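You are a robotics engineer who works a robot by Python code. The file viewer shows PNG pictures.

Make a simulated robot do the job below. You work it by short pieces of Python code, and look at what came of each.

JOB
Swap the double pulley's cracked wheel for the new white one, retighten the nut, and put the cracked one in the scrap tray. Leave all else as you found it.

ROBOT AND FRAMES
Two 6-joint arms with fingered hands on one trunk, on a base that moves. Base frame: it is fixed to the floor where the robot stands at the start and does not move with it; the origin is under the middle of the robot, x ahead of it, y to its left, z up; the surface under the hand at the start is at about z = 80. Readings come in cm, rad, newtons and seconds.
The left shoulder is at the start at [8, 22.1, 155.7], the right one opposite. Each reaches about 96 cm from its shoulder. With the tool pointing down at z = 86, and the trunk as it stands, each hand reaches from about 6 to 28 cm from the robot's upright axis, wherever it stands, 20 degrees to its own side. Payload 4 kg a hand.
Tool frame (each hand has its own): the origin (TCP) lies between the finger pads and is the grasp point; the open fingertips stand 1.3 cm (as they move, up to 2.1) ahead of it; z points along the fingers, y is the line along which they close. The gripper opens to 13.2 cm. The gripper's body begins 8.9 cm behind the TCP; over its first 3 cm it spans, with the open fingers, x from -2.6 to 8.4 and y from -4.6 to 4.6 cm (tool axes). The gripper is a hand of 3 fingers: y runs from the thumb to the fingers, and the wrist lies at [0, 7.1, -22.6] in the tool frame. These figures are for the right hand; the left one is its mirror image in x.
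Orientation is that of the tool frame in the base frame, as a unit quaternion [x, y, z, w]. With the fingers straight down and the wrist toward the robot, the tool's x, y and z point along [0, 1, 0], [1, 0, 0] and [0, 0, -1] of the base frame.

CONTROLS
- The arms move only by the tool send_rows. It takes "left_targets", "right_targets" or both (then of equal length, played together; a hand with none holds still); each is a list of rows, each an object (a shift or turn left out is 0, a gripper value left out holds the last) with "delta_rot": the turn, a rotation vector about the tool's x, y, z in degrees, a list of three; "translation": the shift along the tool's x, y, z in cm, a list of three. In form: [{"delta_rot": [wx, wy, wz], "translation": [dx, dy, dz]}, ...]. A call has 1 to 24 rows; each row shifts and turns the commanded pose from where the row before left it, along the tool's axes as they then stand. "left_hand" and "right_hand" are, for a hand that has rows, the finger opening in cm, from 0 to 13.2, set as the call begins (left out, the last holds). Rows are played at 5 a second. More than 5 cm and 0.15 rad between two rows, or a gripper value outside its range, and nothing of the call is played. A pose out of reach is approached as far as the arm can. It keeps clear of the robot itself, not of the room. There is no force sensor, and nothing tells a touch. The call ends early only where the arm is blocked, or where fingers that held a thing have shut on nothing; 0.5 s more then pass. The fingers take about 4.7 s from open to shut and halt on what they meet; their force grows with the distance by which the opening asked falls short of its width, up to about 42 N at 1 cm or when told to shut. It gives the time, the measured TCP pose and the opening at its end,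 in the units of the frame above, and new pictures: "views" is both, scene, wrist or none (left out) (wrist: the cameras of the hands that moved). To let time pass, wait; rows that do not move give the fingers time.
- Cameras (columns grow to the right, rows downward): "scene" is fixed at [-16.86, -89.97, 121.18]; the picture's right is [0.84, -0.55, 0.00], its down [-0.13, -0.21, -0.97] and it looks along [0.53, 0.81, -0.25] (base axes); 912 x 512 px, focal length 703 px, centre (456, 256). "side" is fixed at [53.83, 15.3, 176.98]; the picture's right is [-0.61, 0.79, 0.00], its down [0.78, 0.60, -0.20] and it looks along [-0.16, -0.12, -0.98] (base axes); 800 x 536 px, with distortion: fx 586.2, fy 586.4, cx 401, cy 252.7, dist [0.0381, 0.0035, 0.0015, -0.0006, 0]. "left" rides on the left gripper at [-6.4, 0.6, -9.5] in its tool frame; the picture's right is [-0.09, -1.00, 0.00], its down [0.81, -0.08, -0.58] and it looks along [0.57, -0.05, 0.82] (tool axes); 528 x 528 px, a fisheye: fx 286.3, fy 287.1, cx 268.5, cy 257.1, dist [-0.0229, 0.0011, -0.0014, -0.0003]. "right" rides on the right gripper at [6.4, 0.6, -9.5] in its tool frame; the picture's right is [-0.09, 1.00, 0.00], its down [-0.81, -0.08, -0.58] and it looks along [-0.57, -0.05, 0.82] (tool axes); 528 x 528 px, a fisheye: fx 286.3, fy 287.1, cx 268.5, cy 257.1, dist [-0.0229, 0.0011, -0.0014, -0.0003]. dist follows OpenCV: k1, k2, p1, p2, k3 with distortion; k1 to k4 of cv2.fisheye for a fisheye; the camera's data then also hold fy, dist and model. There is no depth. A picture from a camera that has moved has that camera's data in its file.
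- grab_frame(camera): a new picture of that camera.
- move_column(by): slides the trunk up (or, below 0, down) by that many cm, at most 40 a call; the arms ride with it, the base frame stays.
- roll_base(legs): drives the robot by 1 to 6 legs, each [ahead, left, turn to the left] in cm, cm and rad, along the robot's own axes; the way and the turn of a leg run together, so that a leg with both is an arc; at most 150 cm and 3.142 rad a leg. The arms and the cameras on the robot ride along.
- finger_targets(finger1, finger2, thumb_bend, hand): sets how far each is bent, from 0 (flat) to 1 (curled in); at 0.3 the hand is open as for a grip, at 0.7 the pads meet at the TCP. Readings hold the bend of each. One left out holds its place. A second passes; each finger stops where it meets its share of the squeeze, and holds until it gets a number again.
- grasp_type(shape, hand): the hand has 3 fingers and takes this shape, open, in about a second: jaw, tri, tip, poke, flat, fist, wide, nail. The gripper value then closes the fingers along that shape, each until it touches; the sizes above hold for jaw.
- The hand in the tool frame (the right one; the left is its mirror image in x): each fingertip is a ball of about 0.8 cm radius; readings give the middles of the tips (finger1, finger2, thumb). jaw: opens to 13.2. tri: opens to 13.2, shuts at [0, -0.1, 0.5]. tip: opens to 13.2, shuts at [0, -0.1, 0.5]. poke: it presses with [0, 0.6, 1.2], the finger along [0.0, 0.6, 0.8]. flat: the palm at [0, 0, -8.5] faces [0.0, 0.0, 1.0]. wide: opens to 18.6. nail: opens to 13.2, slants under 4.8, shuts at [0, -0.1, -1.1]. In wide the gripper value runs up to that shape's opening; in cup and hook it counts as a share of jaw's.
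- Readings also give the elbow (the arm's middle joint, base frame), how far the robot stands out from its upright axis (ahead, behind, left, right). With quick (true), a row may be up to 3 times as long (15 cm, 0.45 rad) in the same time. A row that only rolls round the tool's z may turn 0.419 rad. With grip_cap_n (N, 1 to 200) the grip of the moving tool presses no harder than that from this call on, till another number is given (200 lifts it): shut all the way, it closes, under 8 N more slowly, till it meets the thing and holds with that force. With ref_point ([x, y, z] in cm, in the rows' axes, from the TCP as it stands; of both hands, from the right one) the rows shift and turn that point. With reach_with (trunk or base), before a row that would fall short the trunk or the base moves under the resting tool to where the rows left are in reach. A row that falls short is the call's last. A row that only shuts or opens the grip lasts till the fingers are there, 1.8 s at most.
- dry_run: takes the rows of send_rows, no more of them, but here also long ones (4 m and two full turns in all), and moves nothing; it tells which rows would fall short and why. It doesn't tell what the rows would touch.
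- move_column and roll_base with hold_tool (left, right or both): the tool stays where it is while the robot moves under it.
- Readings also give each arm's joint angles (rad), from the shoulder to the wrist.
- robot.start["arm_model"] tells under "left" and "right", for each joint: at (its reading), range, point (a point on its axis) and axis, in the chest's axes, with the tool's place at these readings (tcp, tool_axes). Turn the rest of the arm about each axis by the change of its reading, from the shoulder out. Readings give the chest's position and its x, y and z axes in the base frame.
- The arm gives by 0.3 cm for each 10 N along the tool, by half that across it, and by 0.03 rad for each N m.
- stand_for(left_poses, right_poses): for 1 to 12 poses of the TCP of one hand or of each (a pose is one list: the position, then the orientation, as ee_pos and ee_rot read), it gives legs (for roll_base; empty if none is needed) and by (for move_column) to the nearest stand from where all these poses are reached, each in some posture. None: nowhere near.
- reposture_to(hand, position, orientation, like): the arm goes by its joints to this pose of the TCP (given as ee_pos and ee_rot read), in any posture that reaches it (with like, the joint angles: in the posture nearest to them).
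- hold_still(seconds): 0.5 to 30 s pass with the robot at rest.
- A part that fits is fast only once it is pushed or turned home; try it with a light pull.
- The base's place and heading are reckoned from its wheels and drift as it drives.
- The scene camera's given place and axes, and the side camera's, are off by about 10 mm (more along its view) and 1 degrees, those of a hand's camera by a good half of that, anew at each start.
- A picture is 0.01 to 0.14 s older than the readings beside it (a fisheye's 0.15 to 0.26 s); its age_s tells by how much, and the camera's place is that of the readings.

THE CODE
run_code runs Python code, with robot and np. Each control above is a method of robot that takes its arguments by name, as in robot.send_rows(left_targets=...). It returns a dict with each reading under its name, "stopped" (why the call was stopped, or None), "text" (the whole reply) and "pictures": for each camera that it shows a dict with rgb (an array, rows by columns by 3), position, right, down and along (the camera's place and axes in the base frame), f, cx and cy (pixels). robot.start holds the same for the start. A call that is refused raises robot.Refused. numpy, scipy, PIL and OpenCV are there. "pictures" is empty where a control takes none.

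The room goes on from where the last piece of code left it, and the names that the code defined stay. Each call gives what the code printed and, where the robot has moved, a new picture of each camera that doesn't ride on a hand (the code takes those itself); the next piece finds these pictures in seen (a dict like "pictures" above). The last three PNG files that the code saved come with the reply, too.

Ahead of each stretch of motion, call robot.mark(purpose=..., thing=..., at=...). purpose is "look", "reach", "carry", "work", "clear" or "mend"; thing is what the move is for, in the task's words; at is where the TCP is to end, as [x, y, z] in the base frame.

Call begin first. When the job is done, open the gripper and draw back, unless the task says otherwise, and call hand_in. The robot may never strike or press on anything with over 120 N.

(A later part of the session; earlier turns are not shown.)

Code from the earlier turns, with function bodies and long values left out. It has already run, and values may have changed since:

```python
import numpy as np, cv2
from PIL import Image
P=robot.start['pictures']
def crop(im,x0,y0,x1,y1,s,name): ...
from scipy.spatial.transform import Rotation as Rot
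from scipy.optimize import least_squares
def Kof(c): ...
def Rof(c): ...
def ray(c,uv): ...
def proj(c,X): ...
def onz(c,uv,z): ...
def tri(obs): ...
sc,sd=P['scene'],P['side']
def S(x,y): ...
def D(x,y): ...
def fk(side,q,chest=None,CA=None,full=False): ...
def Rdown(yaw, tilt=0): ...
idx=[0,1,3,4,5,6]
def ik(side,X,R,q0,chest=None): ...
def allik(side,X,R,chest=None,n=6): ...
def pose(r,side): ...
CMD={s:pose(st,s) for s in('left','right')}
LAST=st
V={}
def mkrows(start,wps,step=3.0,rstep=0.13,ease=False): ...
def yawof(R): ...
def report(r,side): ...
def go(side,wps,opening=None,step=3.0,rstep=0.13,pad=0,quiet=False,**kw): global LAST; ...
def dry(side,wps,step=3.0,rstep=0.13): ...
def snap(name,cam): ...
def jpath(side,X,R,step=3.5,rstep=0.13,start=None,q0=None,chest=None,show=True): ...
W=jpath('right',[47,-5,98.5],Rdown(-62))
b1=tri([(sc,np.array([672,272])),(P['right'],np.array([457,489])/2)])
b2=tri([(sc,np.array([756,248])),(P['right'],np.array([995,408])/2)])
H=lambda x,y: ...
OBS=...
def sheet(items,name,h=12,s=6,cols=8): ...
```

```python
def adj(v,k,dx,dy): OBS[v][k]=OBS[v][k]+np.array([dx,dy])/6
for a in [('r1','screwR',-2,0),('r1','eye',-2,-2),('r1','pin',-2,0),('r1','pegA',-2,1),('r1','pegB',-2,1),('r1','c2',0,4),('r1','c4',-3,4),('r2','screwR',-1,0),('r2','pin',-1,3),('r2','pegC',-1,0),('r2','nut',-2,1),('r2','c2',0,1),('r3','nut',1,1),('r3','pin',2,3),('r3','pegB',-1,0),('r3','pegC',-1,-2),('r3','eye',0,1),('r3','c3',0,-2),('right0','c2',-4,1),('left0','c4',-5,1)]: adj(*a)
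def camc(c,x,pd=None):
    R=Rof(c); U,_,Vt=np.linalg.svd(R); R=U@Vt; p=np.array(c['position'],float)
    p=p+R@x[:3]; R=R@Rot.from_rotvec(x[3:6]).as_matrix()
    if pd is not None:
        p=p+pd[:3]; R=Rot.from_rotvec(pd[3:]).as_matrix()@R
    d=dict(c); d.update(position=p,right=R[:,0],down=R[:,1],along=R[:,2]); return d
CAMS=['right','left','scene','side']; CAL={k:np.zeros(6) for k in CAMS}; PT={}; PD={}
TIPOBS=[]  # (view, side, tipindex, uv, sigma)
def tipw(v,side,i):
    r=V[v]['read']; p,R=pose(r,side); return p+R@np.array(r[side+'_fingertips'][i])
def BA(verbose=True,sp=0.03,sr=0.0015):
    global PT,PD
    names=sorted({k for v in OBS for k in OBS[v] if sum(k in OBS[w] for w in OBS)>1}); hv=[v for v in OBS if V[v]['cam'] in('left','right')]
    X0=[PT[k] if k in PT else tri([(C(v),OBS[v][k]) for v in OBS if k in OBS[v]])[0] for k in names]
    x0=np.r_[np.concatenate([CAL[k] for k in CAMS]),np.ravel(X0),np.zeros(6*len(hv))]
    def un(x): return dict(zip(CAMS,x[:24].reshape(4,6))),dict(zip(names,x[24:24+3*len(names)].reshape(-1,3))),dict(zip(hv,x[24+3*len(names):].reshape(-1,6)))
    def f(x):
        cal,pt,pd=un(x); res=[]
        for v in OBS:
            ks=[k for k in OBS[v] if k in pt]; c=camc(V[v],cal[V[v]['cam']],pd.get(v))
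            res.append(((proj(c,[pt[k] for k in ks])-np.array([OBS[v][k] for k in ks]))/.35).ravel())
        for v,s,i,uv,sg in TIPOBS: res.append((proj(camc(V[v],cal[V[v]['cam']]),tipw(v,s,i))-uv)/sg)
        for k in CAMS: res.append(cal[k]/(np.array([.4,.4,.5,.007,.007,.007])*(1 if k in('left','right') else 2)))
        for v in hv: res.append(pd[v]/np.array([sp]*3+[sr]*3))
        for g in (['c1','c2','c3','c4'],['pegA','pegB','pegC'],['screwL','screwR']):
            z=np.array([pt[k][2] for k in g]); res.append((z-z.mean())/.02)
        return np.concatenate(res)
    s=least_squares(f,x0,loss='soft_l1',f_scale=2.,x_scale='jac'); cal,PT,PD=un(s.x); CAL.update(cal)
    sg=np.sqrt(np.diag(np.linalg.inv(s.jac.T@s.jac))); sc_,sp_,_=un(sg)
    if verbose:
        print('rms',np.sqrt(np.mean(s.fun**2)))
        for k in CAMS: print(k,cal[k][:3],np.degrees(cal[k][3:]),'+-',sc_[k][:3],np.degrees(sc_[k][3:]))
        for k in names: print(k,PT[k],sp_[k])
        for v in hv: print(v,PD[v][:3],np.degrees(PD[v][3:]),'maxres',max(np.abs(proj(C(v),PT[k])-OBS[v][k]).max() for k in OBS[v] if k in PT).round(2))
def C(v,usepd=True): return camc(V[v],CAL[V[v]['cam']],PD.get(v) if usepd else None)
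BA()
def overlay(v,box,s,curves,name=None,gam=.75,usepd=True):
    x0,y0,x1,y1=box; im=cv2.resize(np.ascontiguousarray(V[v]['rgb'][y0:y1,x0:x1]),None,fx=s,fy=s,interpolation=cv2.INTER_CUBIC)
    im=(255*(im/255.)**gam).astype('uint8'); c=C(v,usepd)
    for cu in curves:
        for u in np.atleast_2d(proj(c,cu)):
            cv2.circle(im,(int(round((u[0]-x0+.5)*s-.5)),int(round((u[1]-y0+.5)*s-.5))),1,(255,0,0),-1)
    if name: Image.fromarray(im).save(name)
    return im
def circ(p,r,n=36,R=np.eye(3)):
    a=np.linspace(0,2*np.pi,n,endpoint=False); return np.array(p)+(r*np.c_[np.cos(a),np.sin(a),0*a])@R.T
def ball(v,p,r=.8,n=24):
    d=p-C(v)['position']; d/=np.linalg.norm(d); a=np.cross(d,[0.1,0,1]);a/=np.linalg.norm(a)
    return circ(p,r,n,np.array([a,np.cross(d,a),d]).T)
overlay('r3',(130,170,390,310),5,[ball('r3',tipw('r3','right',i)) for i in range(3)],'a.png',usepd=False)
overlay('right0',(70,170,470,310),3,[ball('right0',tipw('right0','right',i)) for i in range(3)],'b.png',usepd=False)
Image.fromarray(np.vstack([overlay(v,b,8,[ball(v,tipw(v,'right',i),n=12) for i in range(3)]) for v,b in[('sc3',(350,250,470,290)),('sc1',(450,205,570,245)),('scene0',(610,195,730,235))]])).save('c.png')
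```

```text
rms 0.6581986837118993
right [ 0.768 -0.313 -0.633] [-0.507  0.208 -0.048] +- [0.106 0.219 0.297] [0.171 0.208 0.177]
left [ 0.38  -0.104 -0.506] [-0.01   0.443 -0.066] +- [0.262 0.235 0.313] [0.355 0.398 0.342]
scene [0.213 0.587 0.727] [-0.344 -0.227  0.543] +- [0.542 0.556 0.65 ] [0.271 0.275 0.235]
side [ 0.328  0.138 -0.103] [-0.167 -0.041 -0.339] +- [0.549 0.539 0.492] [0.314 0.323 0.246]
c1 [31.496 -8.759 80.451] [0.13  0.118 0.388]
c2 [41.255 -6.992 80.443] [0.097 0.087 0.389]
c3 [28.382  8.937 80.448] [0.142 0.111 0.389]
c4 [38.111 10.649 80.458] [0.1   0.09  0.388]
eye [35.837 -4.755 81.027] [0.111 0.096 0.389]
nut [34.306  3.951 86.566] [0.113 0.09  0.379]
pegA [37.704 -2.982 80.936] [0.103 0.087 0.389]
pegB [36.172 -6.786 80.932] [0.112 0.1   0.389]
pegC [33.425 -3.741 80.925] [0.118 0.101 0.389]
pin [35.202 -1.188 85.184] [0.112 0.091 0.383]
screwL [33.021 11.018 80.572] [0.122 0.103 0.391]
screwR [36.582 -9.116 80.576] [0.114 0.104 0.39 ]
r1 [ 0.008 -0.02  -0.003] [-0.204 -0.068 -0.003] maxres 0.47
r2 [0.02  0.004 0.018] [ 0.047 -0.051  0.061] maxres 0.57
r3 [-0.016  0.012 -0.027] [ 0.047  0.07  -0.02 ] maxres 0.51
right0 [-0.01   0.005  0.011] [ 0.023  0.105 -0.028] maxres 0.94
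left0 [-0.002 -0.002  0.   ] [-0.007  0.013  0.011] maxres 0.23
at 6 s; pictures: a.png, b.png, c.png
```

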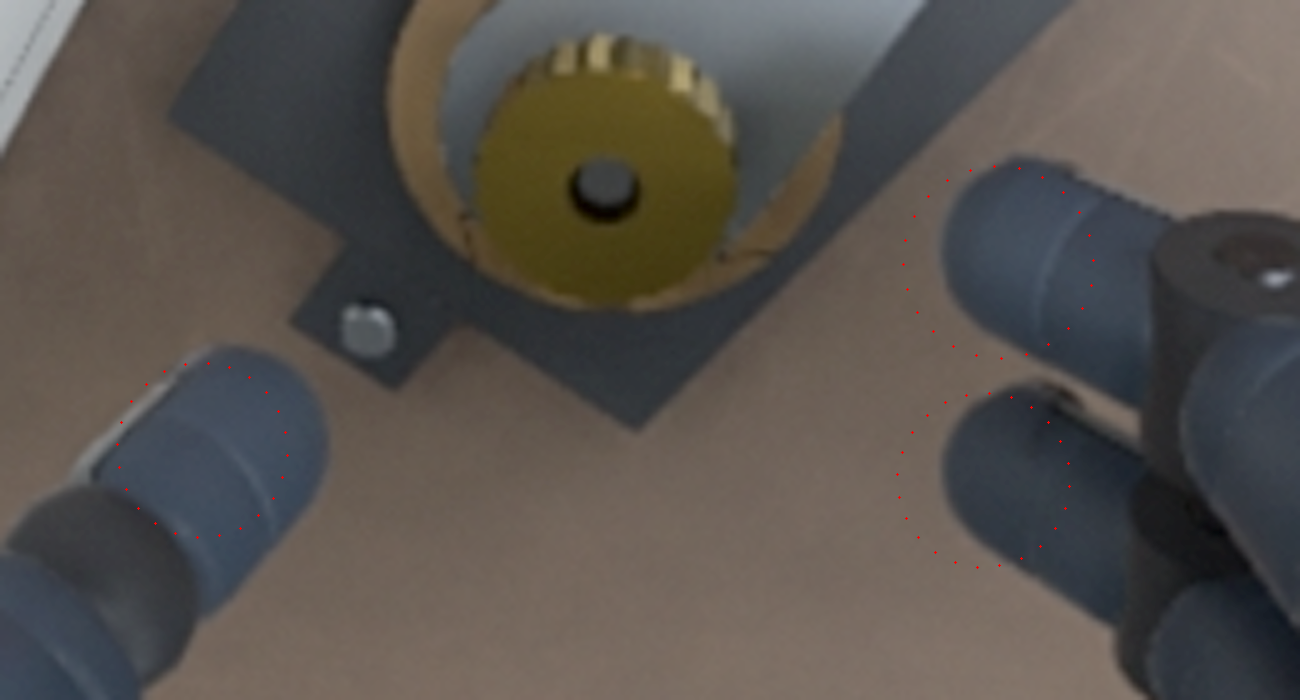

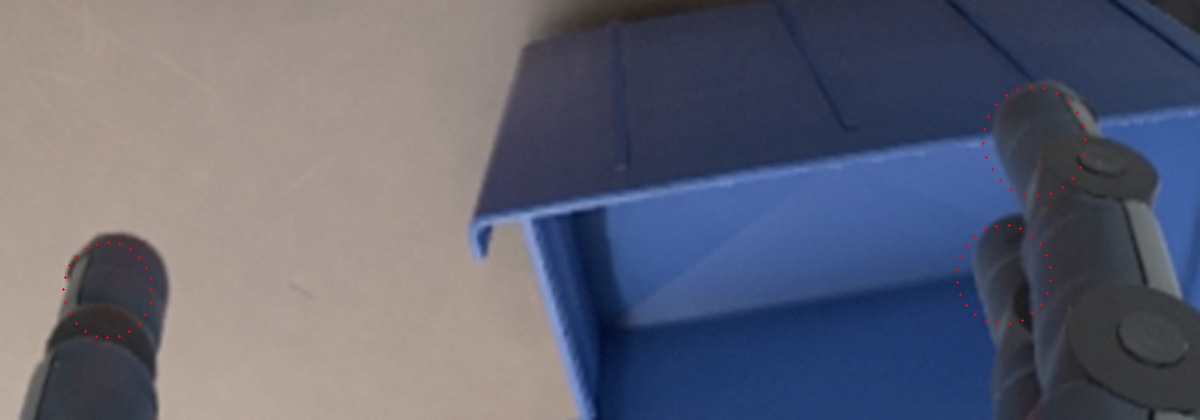

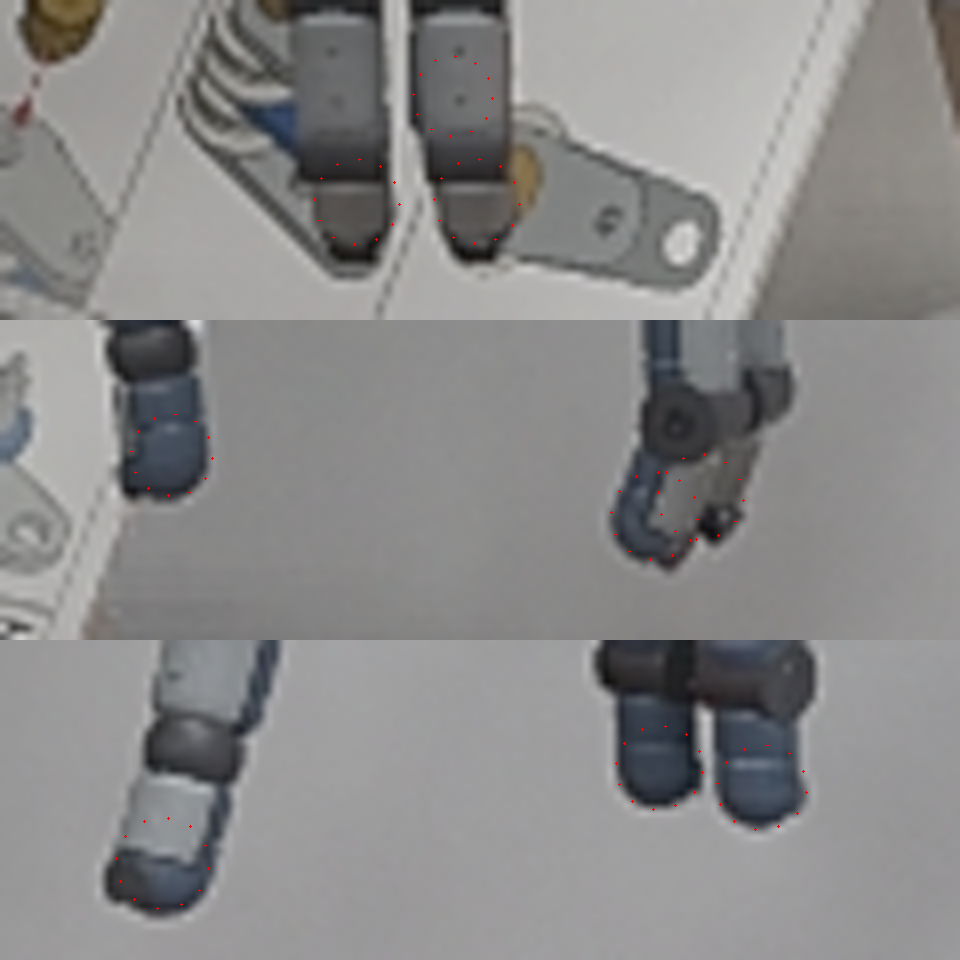

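```python
from scipy.ndimage import map_coordinates, gaussian_filter1d
def samp(im,uv): return np.stack([map_coordinates(im[...,k].astype(float),[uv[...,1],uv[...,0]],order=1,mode='nearest') for k in range(3)],-1)
def edges(im,U,N,w=4,chan=None):
    t=np.arange(-w,w+.01,.1); pr=samp(im,U[:,None]+N[:,None]*t[None,:,None])
    g=gaussian_filter1d(pr,6,axis=1,order=1)*10
    m=np.linalg.norm(g,axis=2) if chan is None else g@np.array(chan,float)
    j=m.argmax(1); return U+N*t[j][:,None],m.max(1)
def fitball(v,uv0,r0,a0,a1):
    a=np.radians(np.linspace(a0,a1,25)); N=np.c_[np.cos(a),np.sin(a)]
    E,m=edges(V[v]['rgb'],uv0+r0*N,N,5,chan=[1,0,-.5]); c=V[v]; d=ray(c,E)
    s=least_squares(lambda x:(np.arccos(d@ray(c,x[:2]))*286-x[2]),np.r_[uv0,r0],loss='soft_l1',f_scale=.3,diff_step=1e-4)
    return s.x,np.std(s.fun)
c=snap('r3b','right'); print(c['position'],V['r3']['position'],c['read']['right_fingertips'],c['read']['right_ee_pos'],c['read']['clock'])
F=lambda x,y:np.array([130+(x+.5)/5-.5,90+(y+.5)/5-.5])
for v in('r3','r3b'):
  for i,(uv,r0,a0,a1) in enumerate([(F(1031,645),17.6,125,265),(F(1025,868),16,135,245),(F(243,833),17,-100,35)]):
    x,e=fitball(v,uv,r0,a0,a1); print(v,i,x,e,proj(C(v),tipw(v,'right',i)),'radius',np.sin(x[2]/286)*np.linalg.norm(tipw(v,'right',i)-C(v)['position']))
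for v,L in{'r2':[(H(706,437),17.5,125,262),(H(700,527),16,135,245),(H(327,517),17,-100,30)],'r1':[(H(752,433),17.5,135,262),(H(742,521),16,140,250),(H(289,521),17,-110,25)],'right0':[(H(837,429),17,165,290),(H(820,517),15,170,265),(H(219,529),16,-120,10)]}.items():
  for i,(uv,r0,a0,a1) in enumerate(L):
    x,e=fitball(v,uv,r0,a0,a1); print(v,i,x,e,proj(C(v),tipw(v,'right',i)),'radius',np.sin(x[2]/286)*np.linalg.norm(tipw(v,'right',i)-C(v)['position']))
```

```text
[ 39.13  -0.45 100.98] [ 39.13  -0.45 100.98] [[1.18, 3.55, 0.48], [-1.11, 3.48, 0.5], [0.0, -3.63, 0.37]] [34.26, 3.83, 91.52] 6.0
r3 0 [336.394 219.776  18.701] 0.1275305319501257 [329.379 221.402] radius 0.7809764367965943
r3 1 [334.001 263.594  16.142] 0.09093564936001465 [326.411 265.172] radius 0.7457931049240852
r3 2 [175.904 258.54   19.484] 0.1174712902121578 [169.703 259.157] radius 0.9077503371768718
r3b 0 [336.641 219.826  18.936] 0.17946713956469498 [329.224 221.945] radius 0.792932919264063
r3b 1 [334.044 263.617  16.188] 0.09373161178682496 [326.264 265.596] radius 0.7497277105529012
r3b 2 [176.072 258.486  19.338] 0.10745946672243999 [169.939 259.525] radius 0.9030639250810256
r2 0 [353.127 218.977  18.367] 0.1191247567187688 [345.066 219.192] radius 0.7862950393060277
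r2 1 [349.686 262.677  16.36 ] 0.11918268704142862 [341.96  264.798] radius 0.7709064244306467
r2 2 [162.372 259.495  18.236] 0.13364556130114053 [154.419 259.306] radius 0.8794578850460121
r1 0 [375.37  216.968  17.716] 0.16618563993263158 [371.059 214.678] radius 0.7677275542075154
r1 1 [370.241 260.165  15.864] 0.0979648300065758 [367.583 260.436] radius 0.7517960793009513
r1 2 [142.934 261.507  18.088] 0.15693017431922252 [138.716 257.123] radius 0.8862919925586599
right0 0 [425.706 230.21   30.358] 1.7377174803323676 [415.078 216.787] radius 1.4006251159319216
right0 1 [589.168 517.875 350.039] 1.587745730720081 [404.741 261.225] radius 13.557397361241788
right0 2 [108.755 265.342  17.363] 0.15544498987950328 [106.152 266.146] radius 0.9232559018570885
at 6 s; pictures: none, as the robot has not moved
```

```python
TIPOBS.clear()
for v,L in {'r3':[(336.4,219.8),(334.0,263.6),(176.0,258.5)],'r2':[(353.1,219),(349.7,262.7),(162,259.7)],'r1':[(375.6,217),(370.4,260.2),(142.9,261.5)]}.items():
    for i,uv in enumerate(L): TIPOBS.append((v,'right',i,np.array(uv),1.2))
TIPOBS.append(('right0','right',2,np.array([108.8,265.1]),1.5))
G=lambda x0,y0,x,y:np.array([x0+(x+.5)/8-.5,y0+(y+.5)/8-.5])
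TIPOBS+= [('scene0','right',0,G(610,195,657,766-640),.7),('scene0','right',1,G(610,195,760,786-640),.7),('scene0','right',2,G(610,195,162,868-640),.7),('sc1','right',2,G(450,205,166,455-320),.7)]
BA()
for v,s,i,uv,sg in TIPOBS: print(v,i,proj(C(v,False),tipw(v,s,i))-uv)
def fitcirc(v,p,r,a0=0,a1=360,w=2.5,fixr=False,R=np.eye(3),n=48,chan=None,usepd=True,it=2,mask=None):
    c=C(v,usepd); p=np.array(p,float)
    for _ in range(it):
        a=np.radians(np.linspace(a0,a1,n))
        if mask is not None: a=a[mask(np.degrees(a))]
        u=np.c_[np.cos(a),np.sin(a),0*a]@R.T
        U=proj(c,p+r*u); N=proj(c,p+(r+.02)*u)-U; N/=np.linalg.norm(N,axis=1,keepdims=True)
        E,m=edges(V[v]['rgb'],U,N,w,chan); d=ray(c,E); nz=R[:,2]
        X=c['position']+d*(((p-c['position'])@nz)/(d@nz))[:,None]; L=((X-p)@R)[:,:2]
        s=least_squares(lambda x:np.linalg.norm(L-x[:2],axis=1)-(r if fixr else x[2]),[0,0,r],loss='cauchy',f_scale=.02)
        p=p+R[:,:2]@s.x[:2]; r=r if fixr else s.x[2]; w=min(w,2)
    return p,r,np.median(abs(s.fun))
N0=PT['nut']
for v in('r3','r2'):
    print(v,'hole',fitcirc(v,N0,.4),'outer',fitcirc(v,N0,1.5))
```

```text
rms 0.8415454636419908
right [ 0.474 -0.268 -0.644] [-0.353  0.286  0.285] +- [0.048 0.04  0.06 ] [0.146 0.167 0.103]
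left [ 0.255 -0.118 -0.388] [0.045 0.267 0.004] +- [0.195 0.193 0.197] [0.353 0.357 0.332]
scene [-0.355  0.192  1.083] [-0.487  0.102  0.744] +- [0.404 0.432 0.263] [0.222 0.21  0.114]
side [0.416 0.398 0.272] [-0.108 -0.083 -0.065] +- [0.546 0.538 0.34 ] [0.318 0.323 0.187]
c1 [31.599 -8.543 80.563] [0.073 0.064 0.087]
c2 [41.326 -6.824 80.558] [0.054 0.046 0.086]
c3 [28.595  9.079 80.563] [0.083 0.074 0.089]
c4 [38.279 10.735 80.57 ] [0.06  0.066 0.088]
eye [35.942 -4.57  81.138] [0.06  0.049 0.091]
nut [34.477  4.121 86.677] [0.061 0.05  0.091]
pegA [37.81  -2.81  81.047] [0.056 0.045 0.087]
pegB [36.266 -6.596 81.043] [0.061 0.052 0.087]
pegC [33.545 -3.55  81.036] [0.065 0.052 0.088]
pin [35.339 -0.995 85.303] [0.06  0.043 0.093]
screwL [33.221 11.123 80.676] [0.071 0.072 0.09 ]
screwR [36.66  -8.927 80.683] [0.062 0.056 0.088]
r1 [ 0.023 -0.033  0.003] [-0.288 -0.111  0.033] maxres 0.44
r2 [ 0.027 -0.01   0.014] [ 0.013 -0.064  0.096] maxres 0.55
r3 [-0.038  0.021 -0.035] [ 0.084  0.122 -0.035] maxres 0.56
right0 [-0.006  0.012  0.011] [ 0.052  0.094 -0.063] maxres 1.13
left0 [-0.001 -0.001  0.   ] [-0.006  0.009  0.004] maxres 0.18
r3 0 [-1.051  1.631]
r3 1 [-1.962  1.386]
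r3 2 [-0.437  1.35 ]
r2 0 [-2.321 -0.86 ]
r2 1 [-2.241  1.007]
r2 2 [-2.671 -0.088]
r1 0 [ 2.289 -2.656]
r1 1 [ 3.699 -0.346]
r1 2 [ 2.18  -4.113]
right0 2 [0.944 1.973]
scene0 0 [0.094 0.072]
scene0 1 [0.115 0.094]
scene0 2 [ 0.308 -0.306]
sc1 2 [0.236 0.565]
r3 hole (array([34.461,  4.136, 86.677]), np.float64(0.41991702177173806), np.float64(0.006506487214240186)) outer (array([34.485,  4.138, 86.677]), np.float64(1.4890915934748168), np.float64(0.02356652962038719))
r2 hole (array([34.452,  4.146, 86.677]), np.float64(0.4183868349100947), np.float64(0.010839395507489469)) outer (array([34.471,  4.134, 86.677]), np.float64(1.4773795098951616), np.float64(0.024598190903342143))
at 6 s; pictures: none, as the robot has not moved
```

```python
for v in('right0','r1','r2','r3','r3b'):
    p,R=pose(V[v]['read'],'right'); print(v,R.T@(V[v]['position']-p),np.degrees(Rot.from_matrix(R.T@Rof(V[v])).as_rotvec()),V[v]['right'].tolist(),V[v]['read']['right_fingertips'])
ax=np.array([34.47,4.13,0]); pn=np.r_[PT['pin'][:2],0]
Z=lambda z:np.array([0,0,z])
cur=[circ(ax+Z(86.68),1.5),circ(ax+Z(85.5),1.5),circ(ax+Z(85.0),.9),circ(ax+Z(85.0),2.0),circ(pn+Z(85.0),1.6),circ(ax+Z(84.5),2.8,60),circ(ax+Z(83.0),2.8,60),circ(ax+Z(81.1),2.8,60)]
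overlay('sc3',(375,285,455,350),14,cur,'a.png'); overlay('r3',(190,90,360,245),7,cur,'b.png')
overlay('r1',(100,190,250,280),8,cur,'c.png')
```

```text
right0 [ 6.43   0.583 -9.422] [-26.597 -29.071  92.09 ] [0.9956, -0.0935, -0.0013] [[1.23, 7.41, 0.5], [-1.21, 7.33, 0.5], [-0.06, -7.49, 0.38]]
r1 [ 6.239  0.491 -9.52 ] [-26.553 -29.06   91.891] [0.3863, -0.9224, 0.0024] [[1.19, 5.27, 0.49], [-1.15, 5.33, 0.39], [0.01, -5.39, 0.42]]
r2 [ 6.404  0.769 -9.537] [-26.562 -29.147  92.042] [-0.2157, -0.9764, -0.0047] [[1.18, 4.33, 0.55], [-1.19, 4.31, 0.49], [-0.01, -4.42, 0.39]]
r3 [ 6.45   0.681 -9.459] [-26.691 -29.123  92.08 ] [-0.6465, -0.7629, -0.0024] [[1.18, 3.55, 0.48], [-1.11, 3.48, 0.5], [0.0, -3.63, 0.37]]
r3b [ 6.45   0.681 -9.459] [-26.691 -29.123  92.08 ] [-0.6465, -0.7629, -0.0024] [[1.18, 3.55, 0.48], [-1.11, 3.48, 0.5], [0.0, -3.63, 0.37]]
at 6 s; pictures: a.png, b.png, c.png
```

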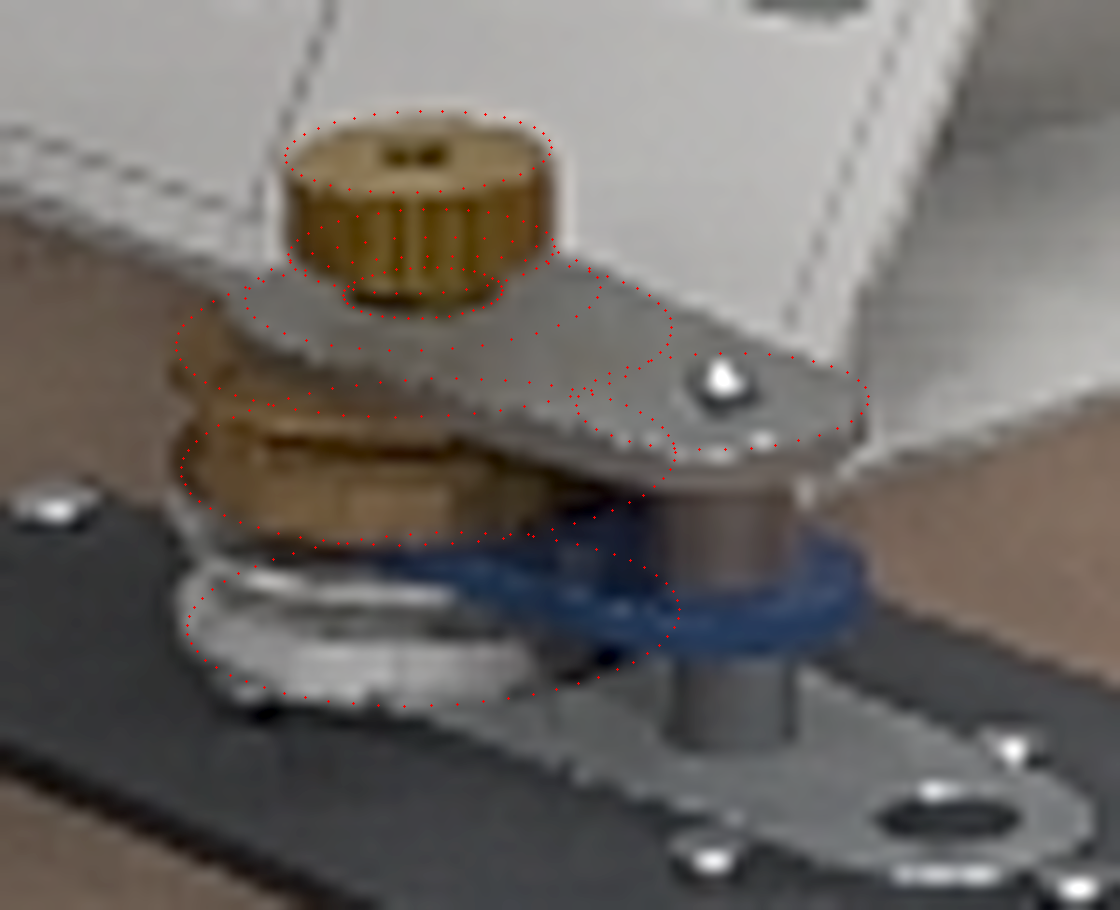

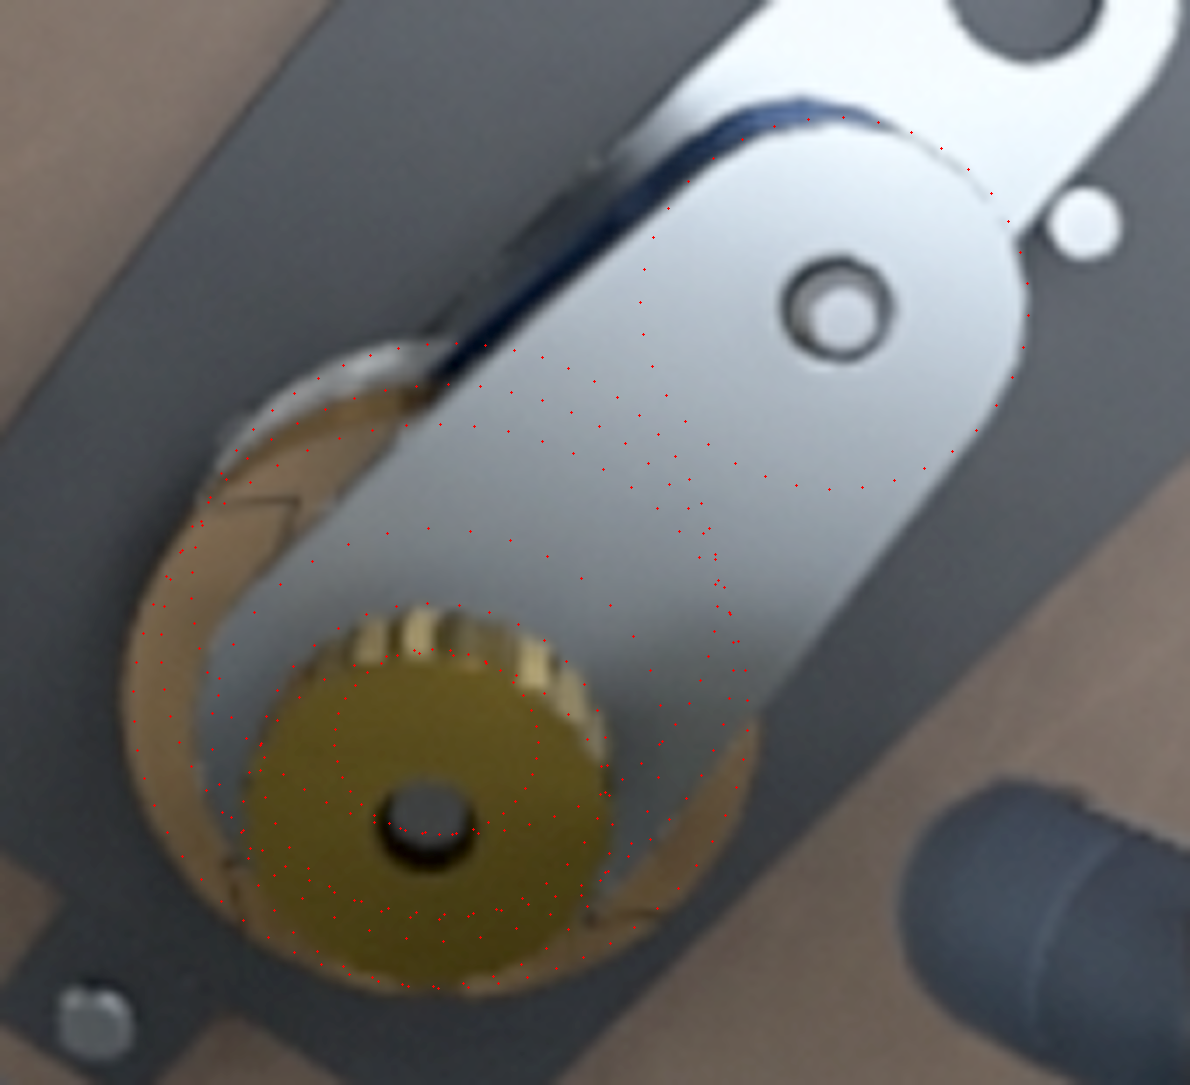

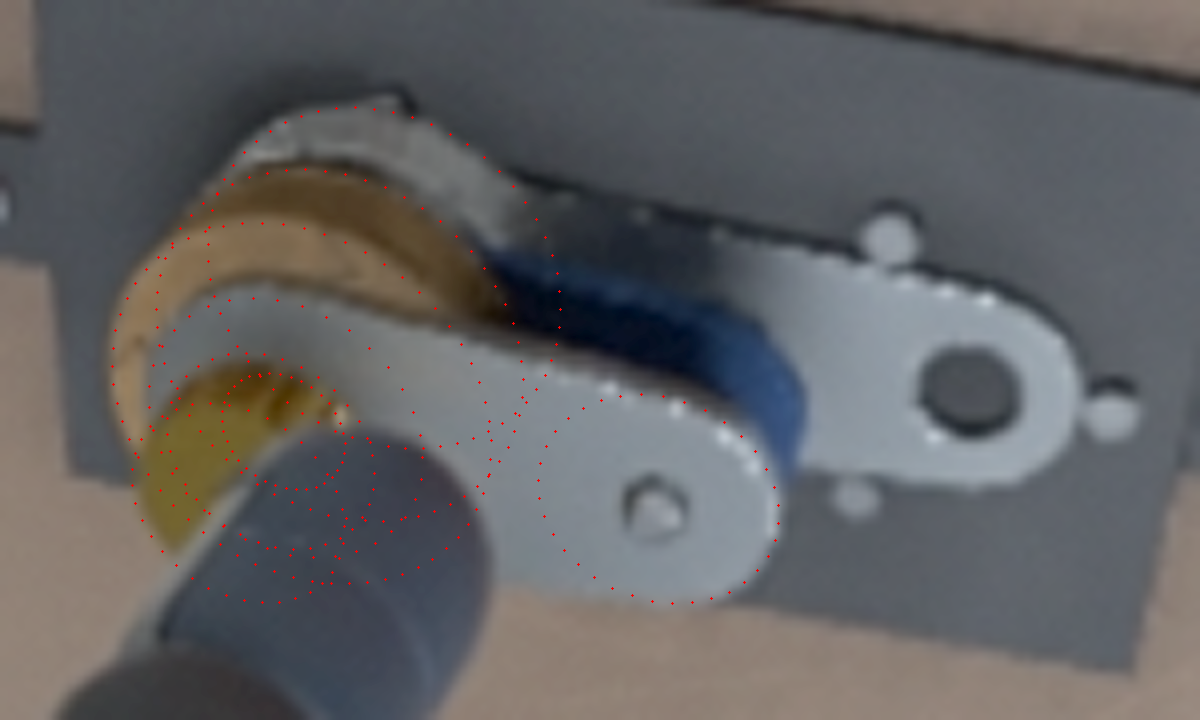

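```python
def orth(R): U,_,Vt=np.linalg.svd(R); return U@Vt
MR=Rot.from_rotvec(np.radians([-26.6,-29.1,92.03])).as_matrix()
Mx=np.diag([-1.,1,1])
MOUNT={'right':(np.array([6.4,.6,-9.5]),MR),'left':(np.array([-6.4,.6,-9.5]),Mx@MR@Mx)}
def fixview(c):
    s=c['cam']
    if s not in MOUNT or 'tcp' in c: return c
    p,R=pose(c['read'],s); mp,mR=MOUNT[s]
    R2=orth(Rof(c))@mR.T; p2=c['position']-R2@mp
    Ra=orth(R+R2); pa=(p+p2)/2; Rc=Ra@mR
    c.update(raw=(p,R,p2,R2),tcp=(pa,Ra),position=pa+Ra@mp,right=Rc[:,0],down=Rc[:,1],along=Rc[:,2]); return c
for v in V: fixview(V[v])
print(np.degrees(Rot.from_matrix(V['left0']['raw'][1]@V['left0']['raw'][3].T).as_rotvec()))
_snap=snap
def snap(name,cam): return fixview(_snap(name,cam))
def tipw(v,side,i):
    r=V[v]['read']; p,R=V[v]['tcp'] if V[v]['cam']==side else pose(r,side); return p+R@np.array(r[side+'_fingertips'][i])
def tcpof(v):
    # TCP pose in the map, from the located camera
    c=C(v); c0=C(v,False); p,R=V[v]['tcp']; dR=Rof(c)@Rof(c0).T
    return c['position']+dR@(p-c0['position']),dR@R
BA(sp=.06,sr=.0015)
for v,s,i,uv,sg in TIPOBS: print(v,i,proj(C(v,False),tipw(v,s,i))-uv,end='; ')
print()
for v in('right0','r1','r2','r3'): print(v,tcpof(v)[0],V[v]['raw'][0],V[v]['raw'][2])
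print(fitcirc('r3',PT['nut'],.4),fitcirc('r3',PT['nut'],1.5))
q=np.array(LAST['right_joint angles'])
for y in range(-140,25,10):
    q,e=ik('right',np.array([34.5,4.1,86.75]),Rdown(y),q); print(y,q[idx],round(e,3))
```

```text
[ 0.089 -0.019 -0.098]
rms 0.6352179258783985
right [ 0.542 -0.28  -0.646] [-0.453  0.189  0.373] +- [0.047 0.039 0.05 ] [0.15  0.171 0.107]
left [ 0.286  0.025 -0.321] [-0.003  0.255  0.053] +- [0.201 0.201 0.201] [0.352 0.356 0.333]
scene [-0.413  0.333  0.865] [-0.438  0.105  0.696] +- [0.4   0.439 0.279] [0.224 0.209 0.118]
side [ 0.443  0.4   -0.038] [-0.128 -0.072  0.037] +- [0.551 0.541 0.356] [0.318 0.324 0.189]
c1 [31.538 -8.53  80.475] [0.08  0.069 0.09 ]
c2 [41.303 -6.826 80.47 ] [0.06  0.051 0.089]
c3 [28.552  9.164 80.472] [0.092 0.083 0.091]
c4 [38.28  10.814 80.478] [0.068 0.076 0.091]
eye [35.904 -4.553 81.053] [0.067 0.055 0.094]
nut [34.44   4.176 86.592] [0.07  0.059 0.094]
pegA [37.782 -2.791 80.961] [0.063 0.052 0.09 ]
pegB [36.225 -6.587 80.958] [0.067 0.057 0.089]
pegC [33.5   -3.524 80.951] [0.073 0.059 0.09 ]
pin [35.299 -0.967 85.216] [0.068 0.051 0.096]
screwL [33.198 11.213 80.59 ] [0.079 0.082 0.093]
screwR [36.617 -8.925 80.598] [0.068 0.06  0.091]
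r1 [ 0.025 -0.069  0.005] [-0.116 -0.044  0.02 ] maxres 0.5
r2 [ 0.077 -0.03   0.039] [ 0.022 -0.048  0.092] maxres 0.54
r3 [-0.046  0.038 -0.07 ] [ 0.048  0.056 -0.04 ] maxres 0.53
right0 [-0.011  0.03   0.027] [ 0.029  0.049 -0.047] maxres 1.07
left0 [-0.007 -0.003  0.001] [-0.003  0.011  0.004] maxres 0.16
r3 0 [-0.33   0.036]; r3 1 [-1.207 -0.095]; r3 2 [ 0.337 -0.101]; r2 0 [ 0.331 -1.123]; r2 1 [0.237 0.78 ]; r2 2 [-0.805  0.001]; r1 0 [-1.179  0.089]; r1 1 [0.611 2.001]; r1 2 [ 0.603 -0.888]; right0 2 [0.503 0.336]; scene0 0 [-0.041  0.037]; scene0 1 [-0.051  0.049]; scene0 2 [ 0.295 -0.498]; sc1 2 [0.545 0.328]; 
right0 [ 64.826 -20.867 100.094] [ 64.86 -20.92 100.11] [ 64.843 -20.886 100.029]
r1 [46.721 -5.033 98.432] [46.78 -4.95 98.42] [46.596 -4.933 98.435]
r2 [38.324  1.205 95.513] [38.25  1.32 95.46] [38.234  1.163 95.497]
r3 [34.199  3.834 91.442] [34.26  3.83 91.52] [34.243  3.738 91.485]
(array([34.421,  4.188, 86.592]), np.float64(0.42174294578540017), np.float64(0.005843991659259806)) (array([34.448,  4.188, 86.592]), np.float64(1.4968885199507198), np.float64(0.023178618187059685))
-140 [-0.686 -0.19   1.603  0.145 -0.711  3.002] 3.202
-130 [-0.759 -0.182  1.607  0.109 -0.733  2.973] 0.0
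-120 [-0.72  -0.175  1.6    0.3   -0.777  2.67 ] 0.0
-110 [-0.683 -0.162  1.588  0.452 -0.855  2.404] 0.0
-100 [-0.652 -0.142  1.57   0.563 -0.955  2.178] 0.0
-90 [-0.626 -0.118  1.546  0.636 -1.068  1.986] 0.0
-80 [-0.608 -0.09   1.518  0.681 -1.186  1.818] 0.0
-70 [-0.596 -0.059  1.486  0.703 -1.303  1.668] 0.0
-60 [-0.59  -0.026  1.451  0.706 -1.417  1.527] 0.0
-50 [-0.591  0.008  1.414  0.694 -1.525  1.393] 0.0
-40 [-0.597  0.041  1.376  0.668 -1.626  1.261] 0.0
-30 [-0.608  0.074  1.338  0.629 -1.719  1.128] 0.0
-20 [-0.623  0.104  1.301  0.577 -1.803  0.992] 0.0
-10 [-0.642  0.132  1.266  0.514 -1.877  0.853] 0.0
0 [-0.664  0.157  1.234  0.438 -1.94   0.707] 0.0
10 [-0.687  0.177  1.208  0.353 -1.992  0.557] 0.0
20 [-0.715  0.196  1.17   0.258 -2.007  0.4  ] 0.606
at 6 s; pictures: none, as the robot has not moved
```

```python
CMD['right']=(np.array([34.22,3.79,91.48]),CMD['right'][1])
ax=np.array([34.435,4.18,0])
NOFF=np.array([0,.17,0])
def nutpose(y,z,a=None): R=Rdown(y); return ((ax if a is None else a)+Z(z)-R@NOFF,R)
def intool(v,X):
    p,R=V[v]['tcp']; return R.T@(X-p)
r=go('right',[nutpose(-126,89.5),nutpose(-126,86.65)],opening=4.0,step=1.2)
snap('r4','right');snap('sc4','scene')
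h=fitcirc('r4',PT['nut'],.42,w=5);print(h,intool('r4',h[0]))
overlay('r4',(150,130,380,330),5,[circ(PT['nut'],1.5),circ(h[0],h[1],12)],'a.png'); overlay('sc4',(370,265,455,345),12,[],'b.png')
```

```text
right t 7.5 stopped None pos [34.48  4.37 86.7 ] yaw -125.7 err [-0.055  0.052  0.05 ] [0.    0.    0.253] open 3.94 bend [0.58, 0.58, 0.58]
   tips [[1.21, 2.74, 0.44], [-1.19, 2.7, 0.52], [-0.01, -2.91, 0.38]] q [-0.747, -0.176, 0.0, 1.599, 0.187, -0.74, 2.852] chest [0.18, 0.09, 155.6]
(array([34.5  ,  4.271, 86.592]), np.float64(0.42375281034993034), np.float64(0.006715727057872378)) [0.078 0.085 0.094]
at 8 s; pictures: scene, side, a.png, b.png
```

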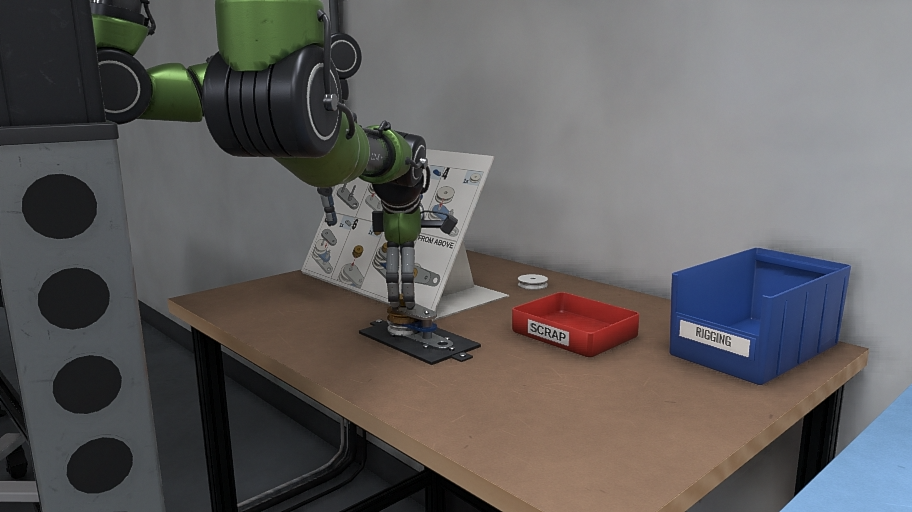

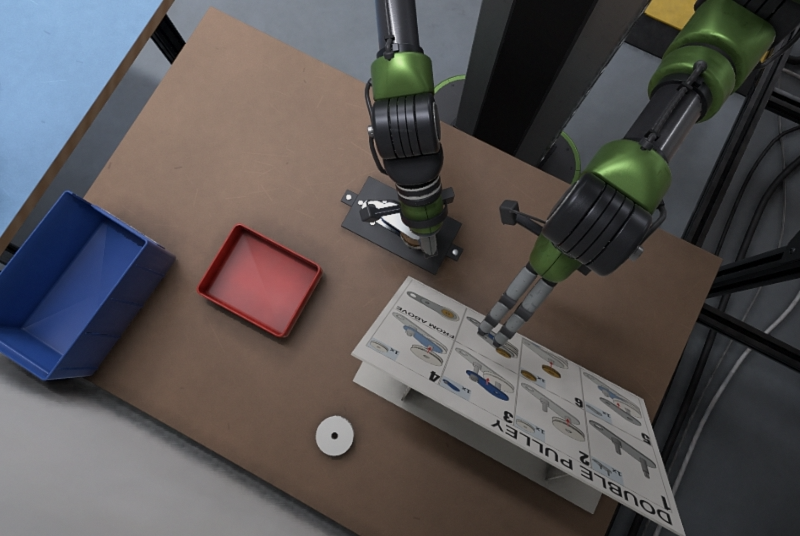

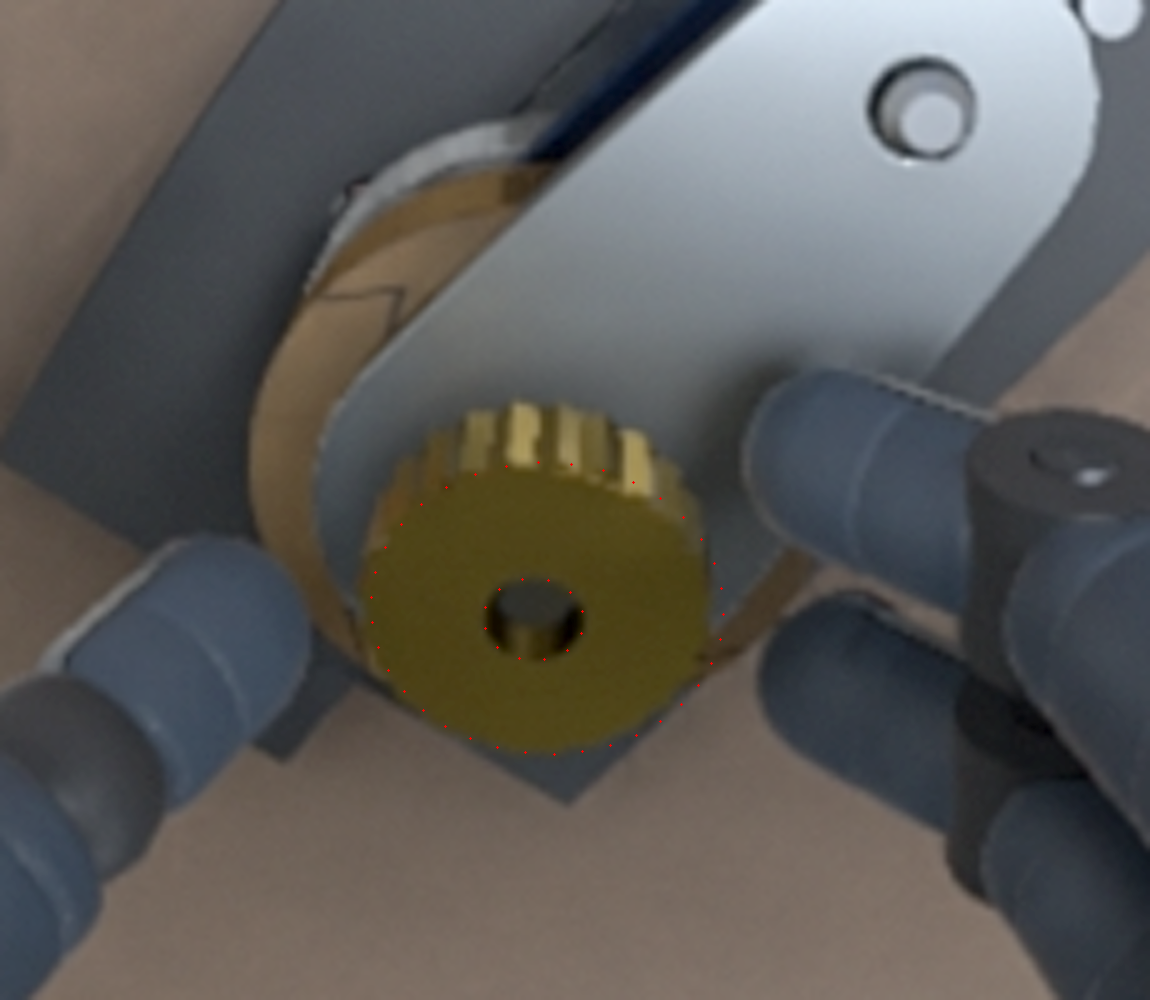

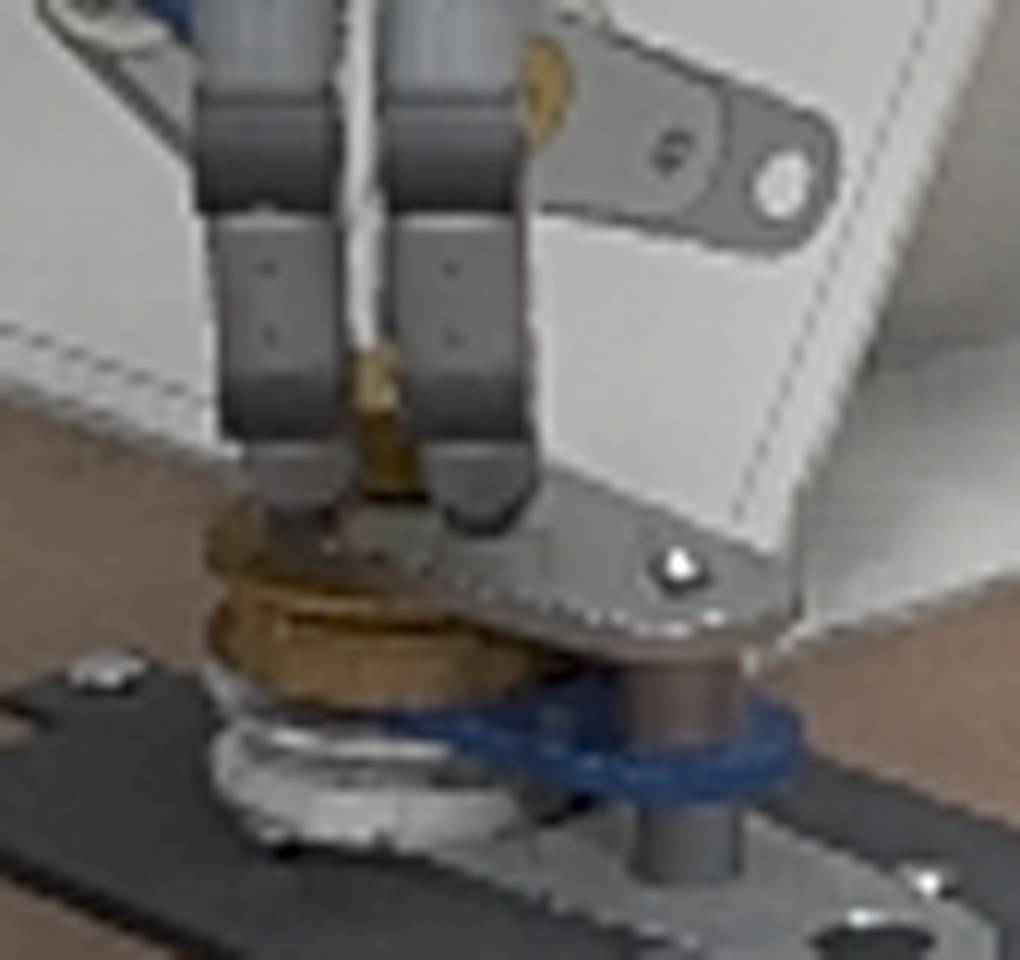

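```python
robot.mark(purpose='work',thing='nut',at=nutpose(6,86.7)[0].tolist())
r=go('right',[],opening=1.4,pad=1,grip_cap_n=30)
snap('r5','right');snap('sc5','scene')
h=fitcirc('r5',PT['nut'],.42,w=5);print(h,intool('r5',h[0]))
overlay('r5',(150,130,380,330),5,[circ(h[0],h[1],12)],'a.png');
```

```text
right t 9.1 stopped None pos [34.53  4.34 86.6 ] yaw -126.1 err [-0.005  0.022 -0.05 ] [-0.074  0.144 -0.109] open 2.27 bend [0.64, 0.64, 0.64]
   tips [[1.21, 1.81, 0.44], [-1.13, 1.8, 0.41], [0.01, -1.64, 0.32]] q [-0.749, -0.176, 0.0, 1.597, 0.185, -0.74, 2.857] chest [0.17, 0.08, 155.6]
(array([34.289,  4.189, 86.592]), np.float64(0.4305116838496335), np.float64(0.0041477741995531725)) [-0.085  0.293  0.065]
at 9 s; pictures: scene, side, a.png
```

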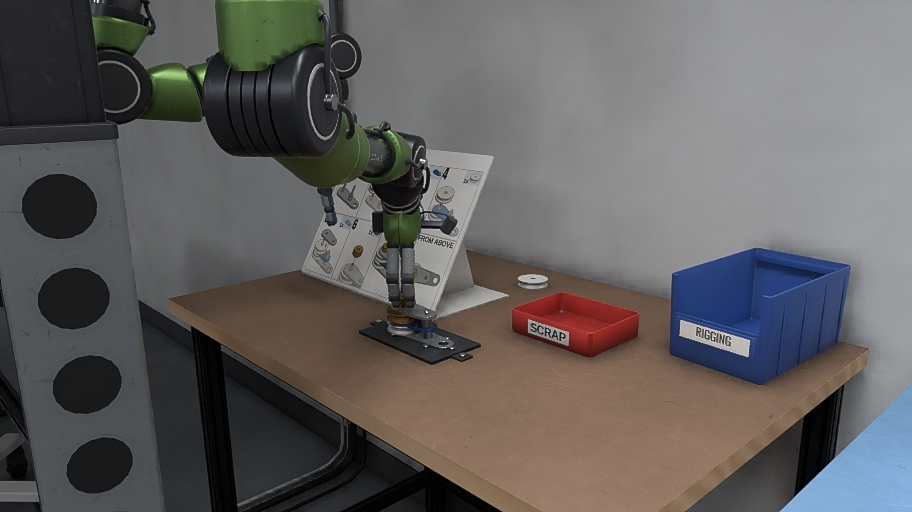

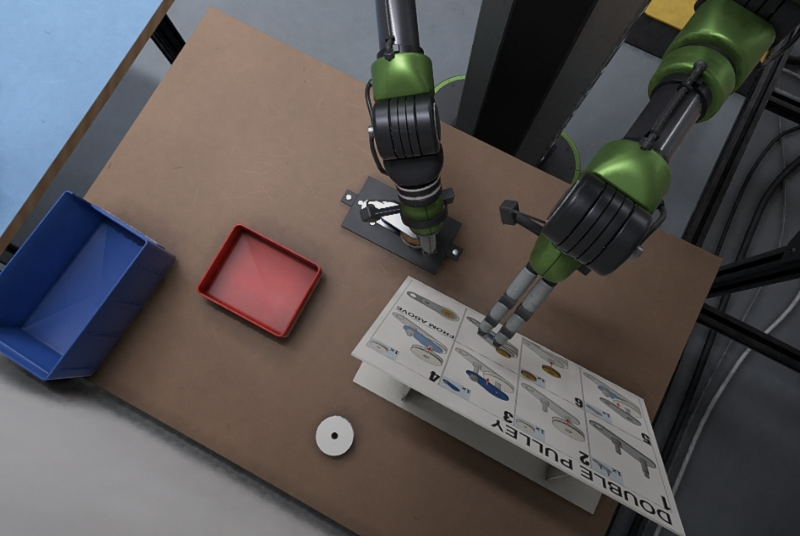

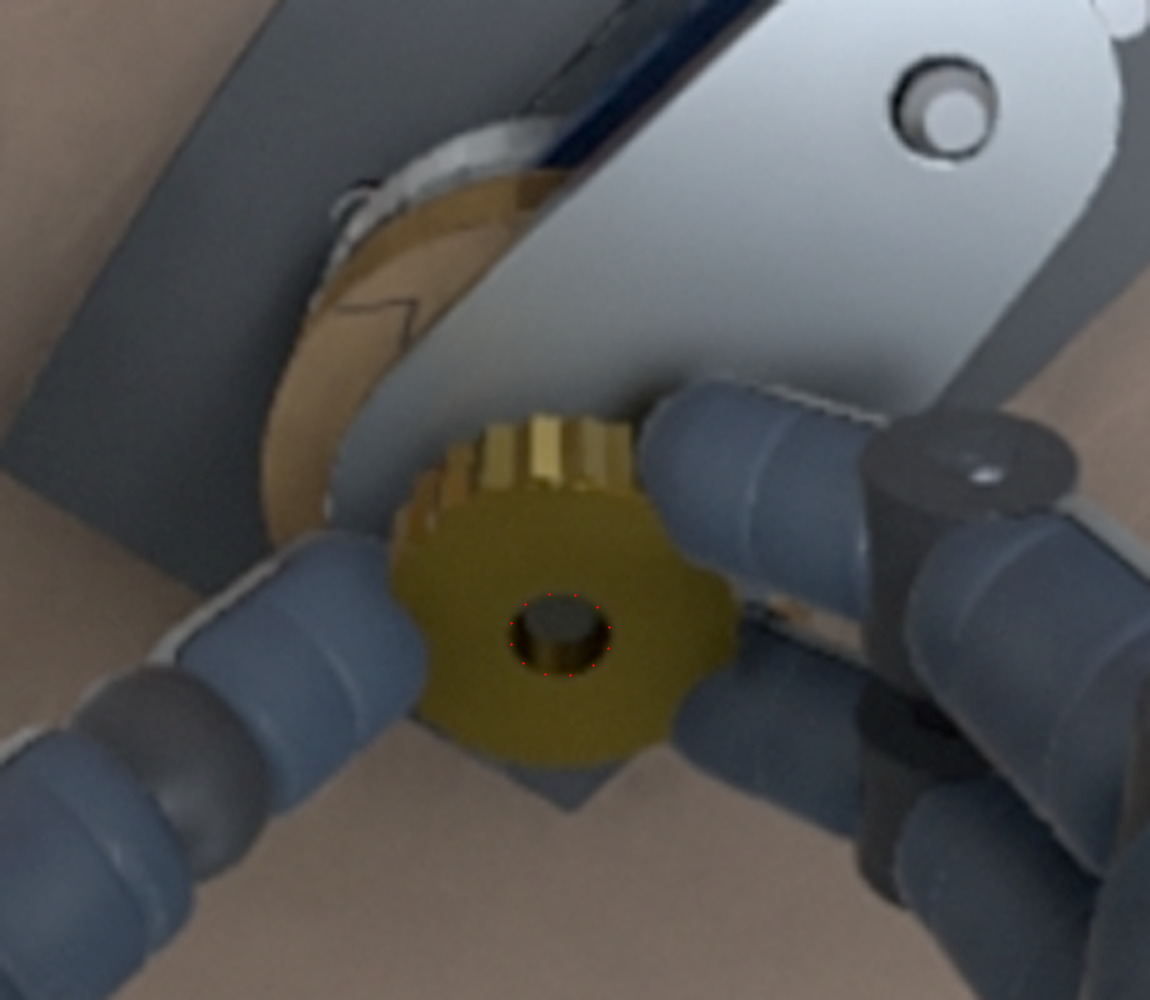

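```python
NOFF=np.array([-.02,.29,0])
def arc(y0,y1,z0,z1,dy=10,a=None):
    n=int(np.ceil(abs(y1-y0)/dy)); return [nutpose(y0+(y1-y0)*i/n,z0+(z1-z0)*i/n,a) for i in range(1,n+1)]
rows,_=mkrows(CMD['right'],arc(-126,6,86.65,86.7,15),3,.41)
try: print(robot.dry_run(right_targets=rows)['text'])
except robot.Refused as e: print(e)
r=go('right',arc(-126,-86,86.65,86.66,8),rstep=.149)
snap('r6','right');snap('sc6','scene')
h=fitcirc('r6',PT['nut'],.42,w=5);print(h,intool('r6',h[0]))
overlay('r6',(100,60,460,330),3,[circ(h[0],h[1],12)]+[PT[k] for k in PT],'a.png');overlay('sc6',(370,265,465,355),10,[],'b.png')
```

```text
every row is in reach
right fingertips at the last pose, as now bent (base frame): [[35.8, 5.6, 86.4], [36.1, 3.2, 86.4], [32.5, 4.0, 86.4]]
right t 10.8 stopped None pos [34.48  4.52 86.72] yaw -86.1 err [0.045 0.049 0.06 ] [-0.103 -0.348 -0.101] open 2.31 bend [0.64, 0.64, 0.64]
   tips [[1.21, 1.81, 0.44], [-1.13, 1.8, 0.41], [0.01, -1.64, 0.32]] q [-0.63, -0.106, 0.0, 1.532, 0.653, -1.103, 1.923] chest [0.18, 0.09, 155.6]
(array([34.299,  4.213, 86.592]), np.float64(0.43320646399467055), np.float64(0.0064352604059109975)) [-0.126  0.294  0.126]
at 11 s; pictures: scene, side, a.png, b.png
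```

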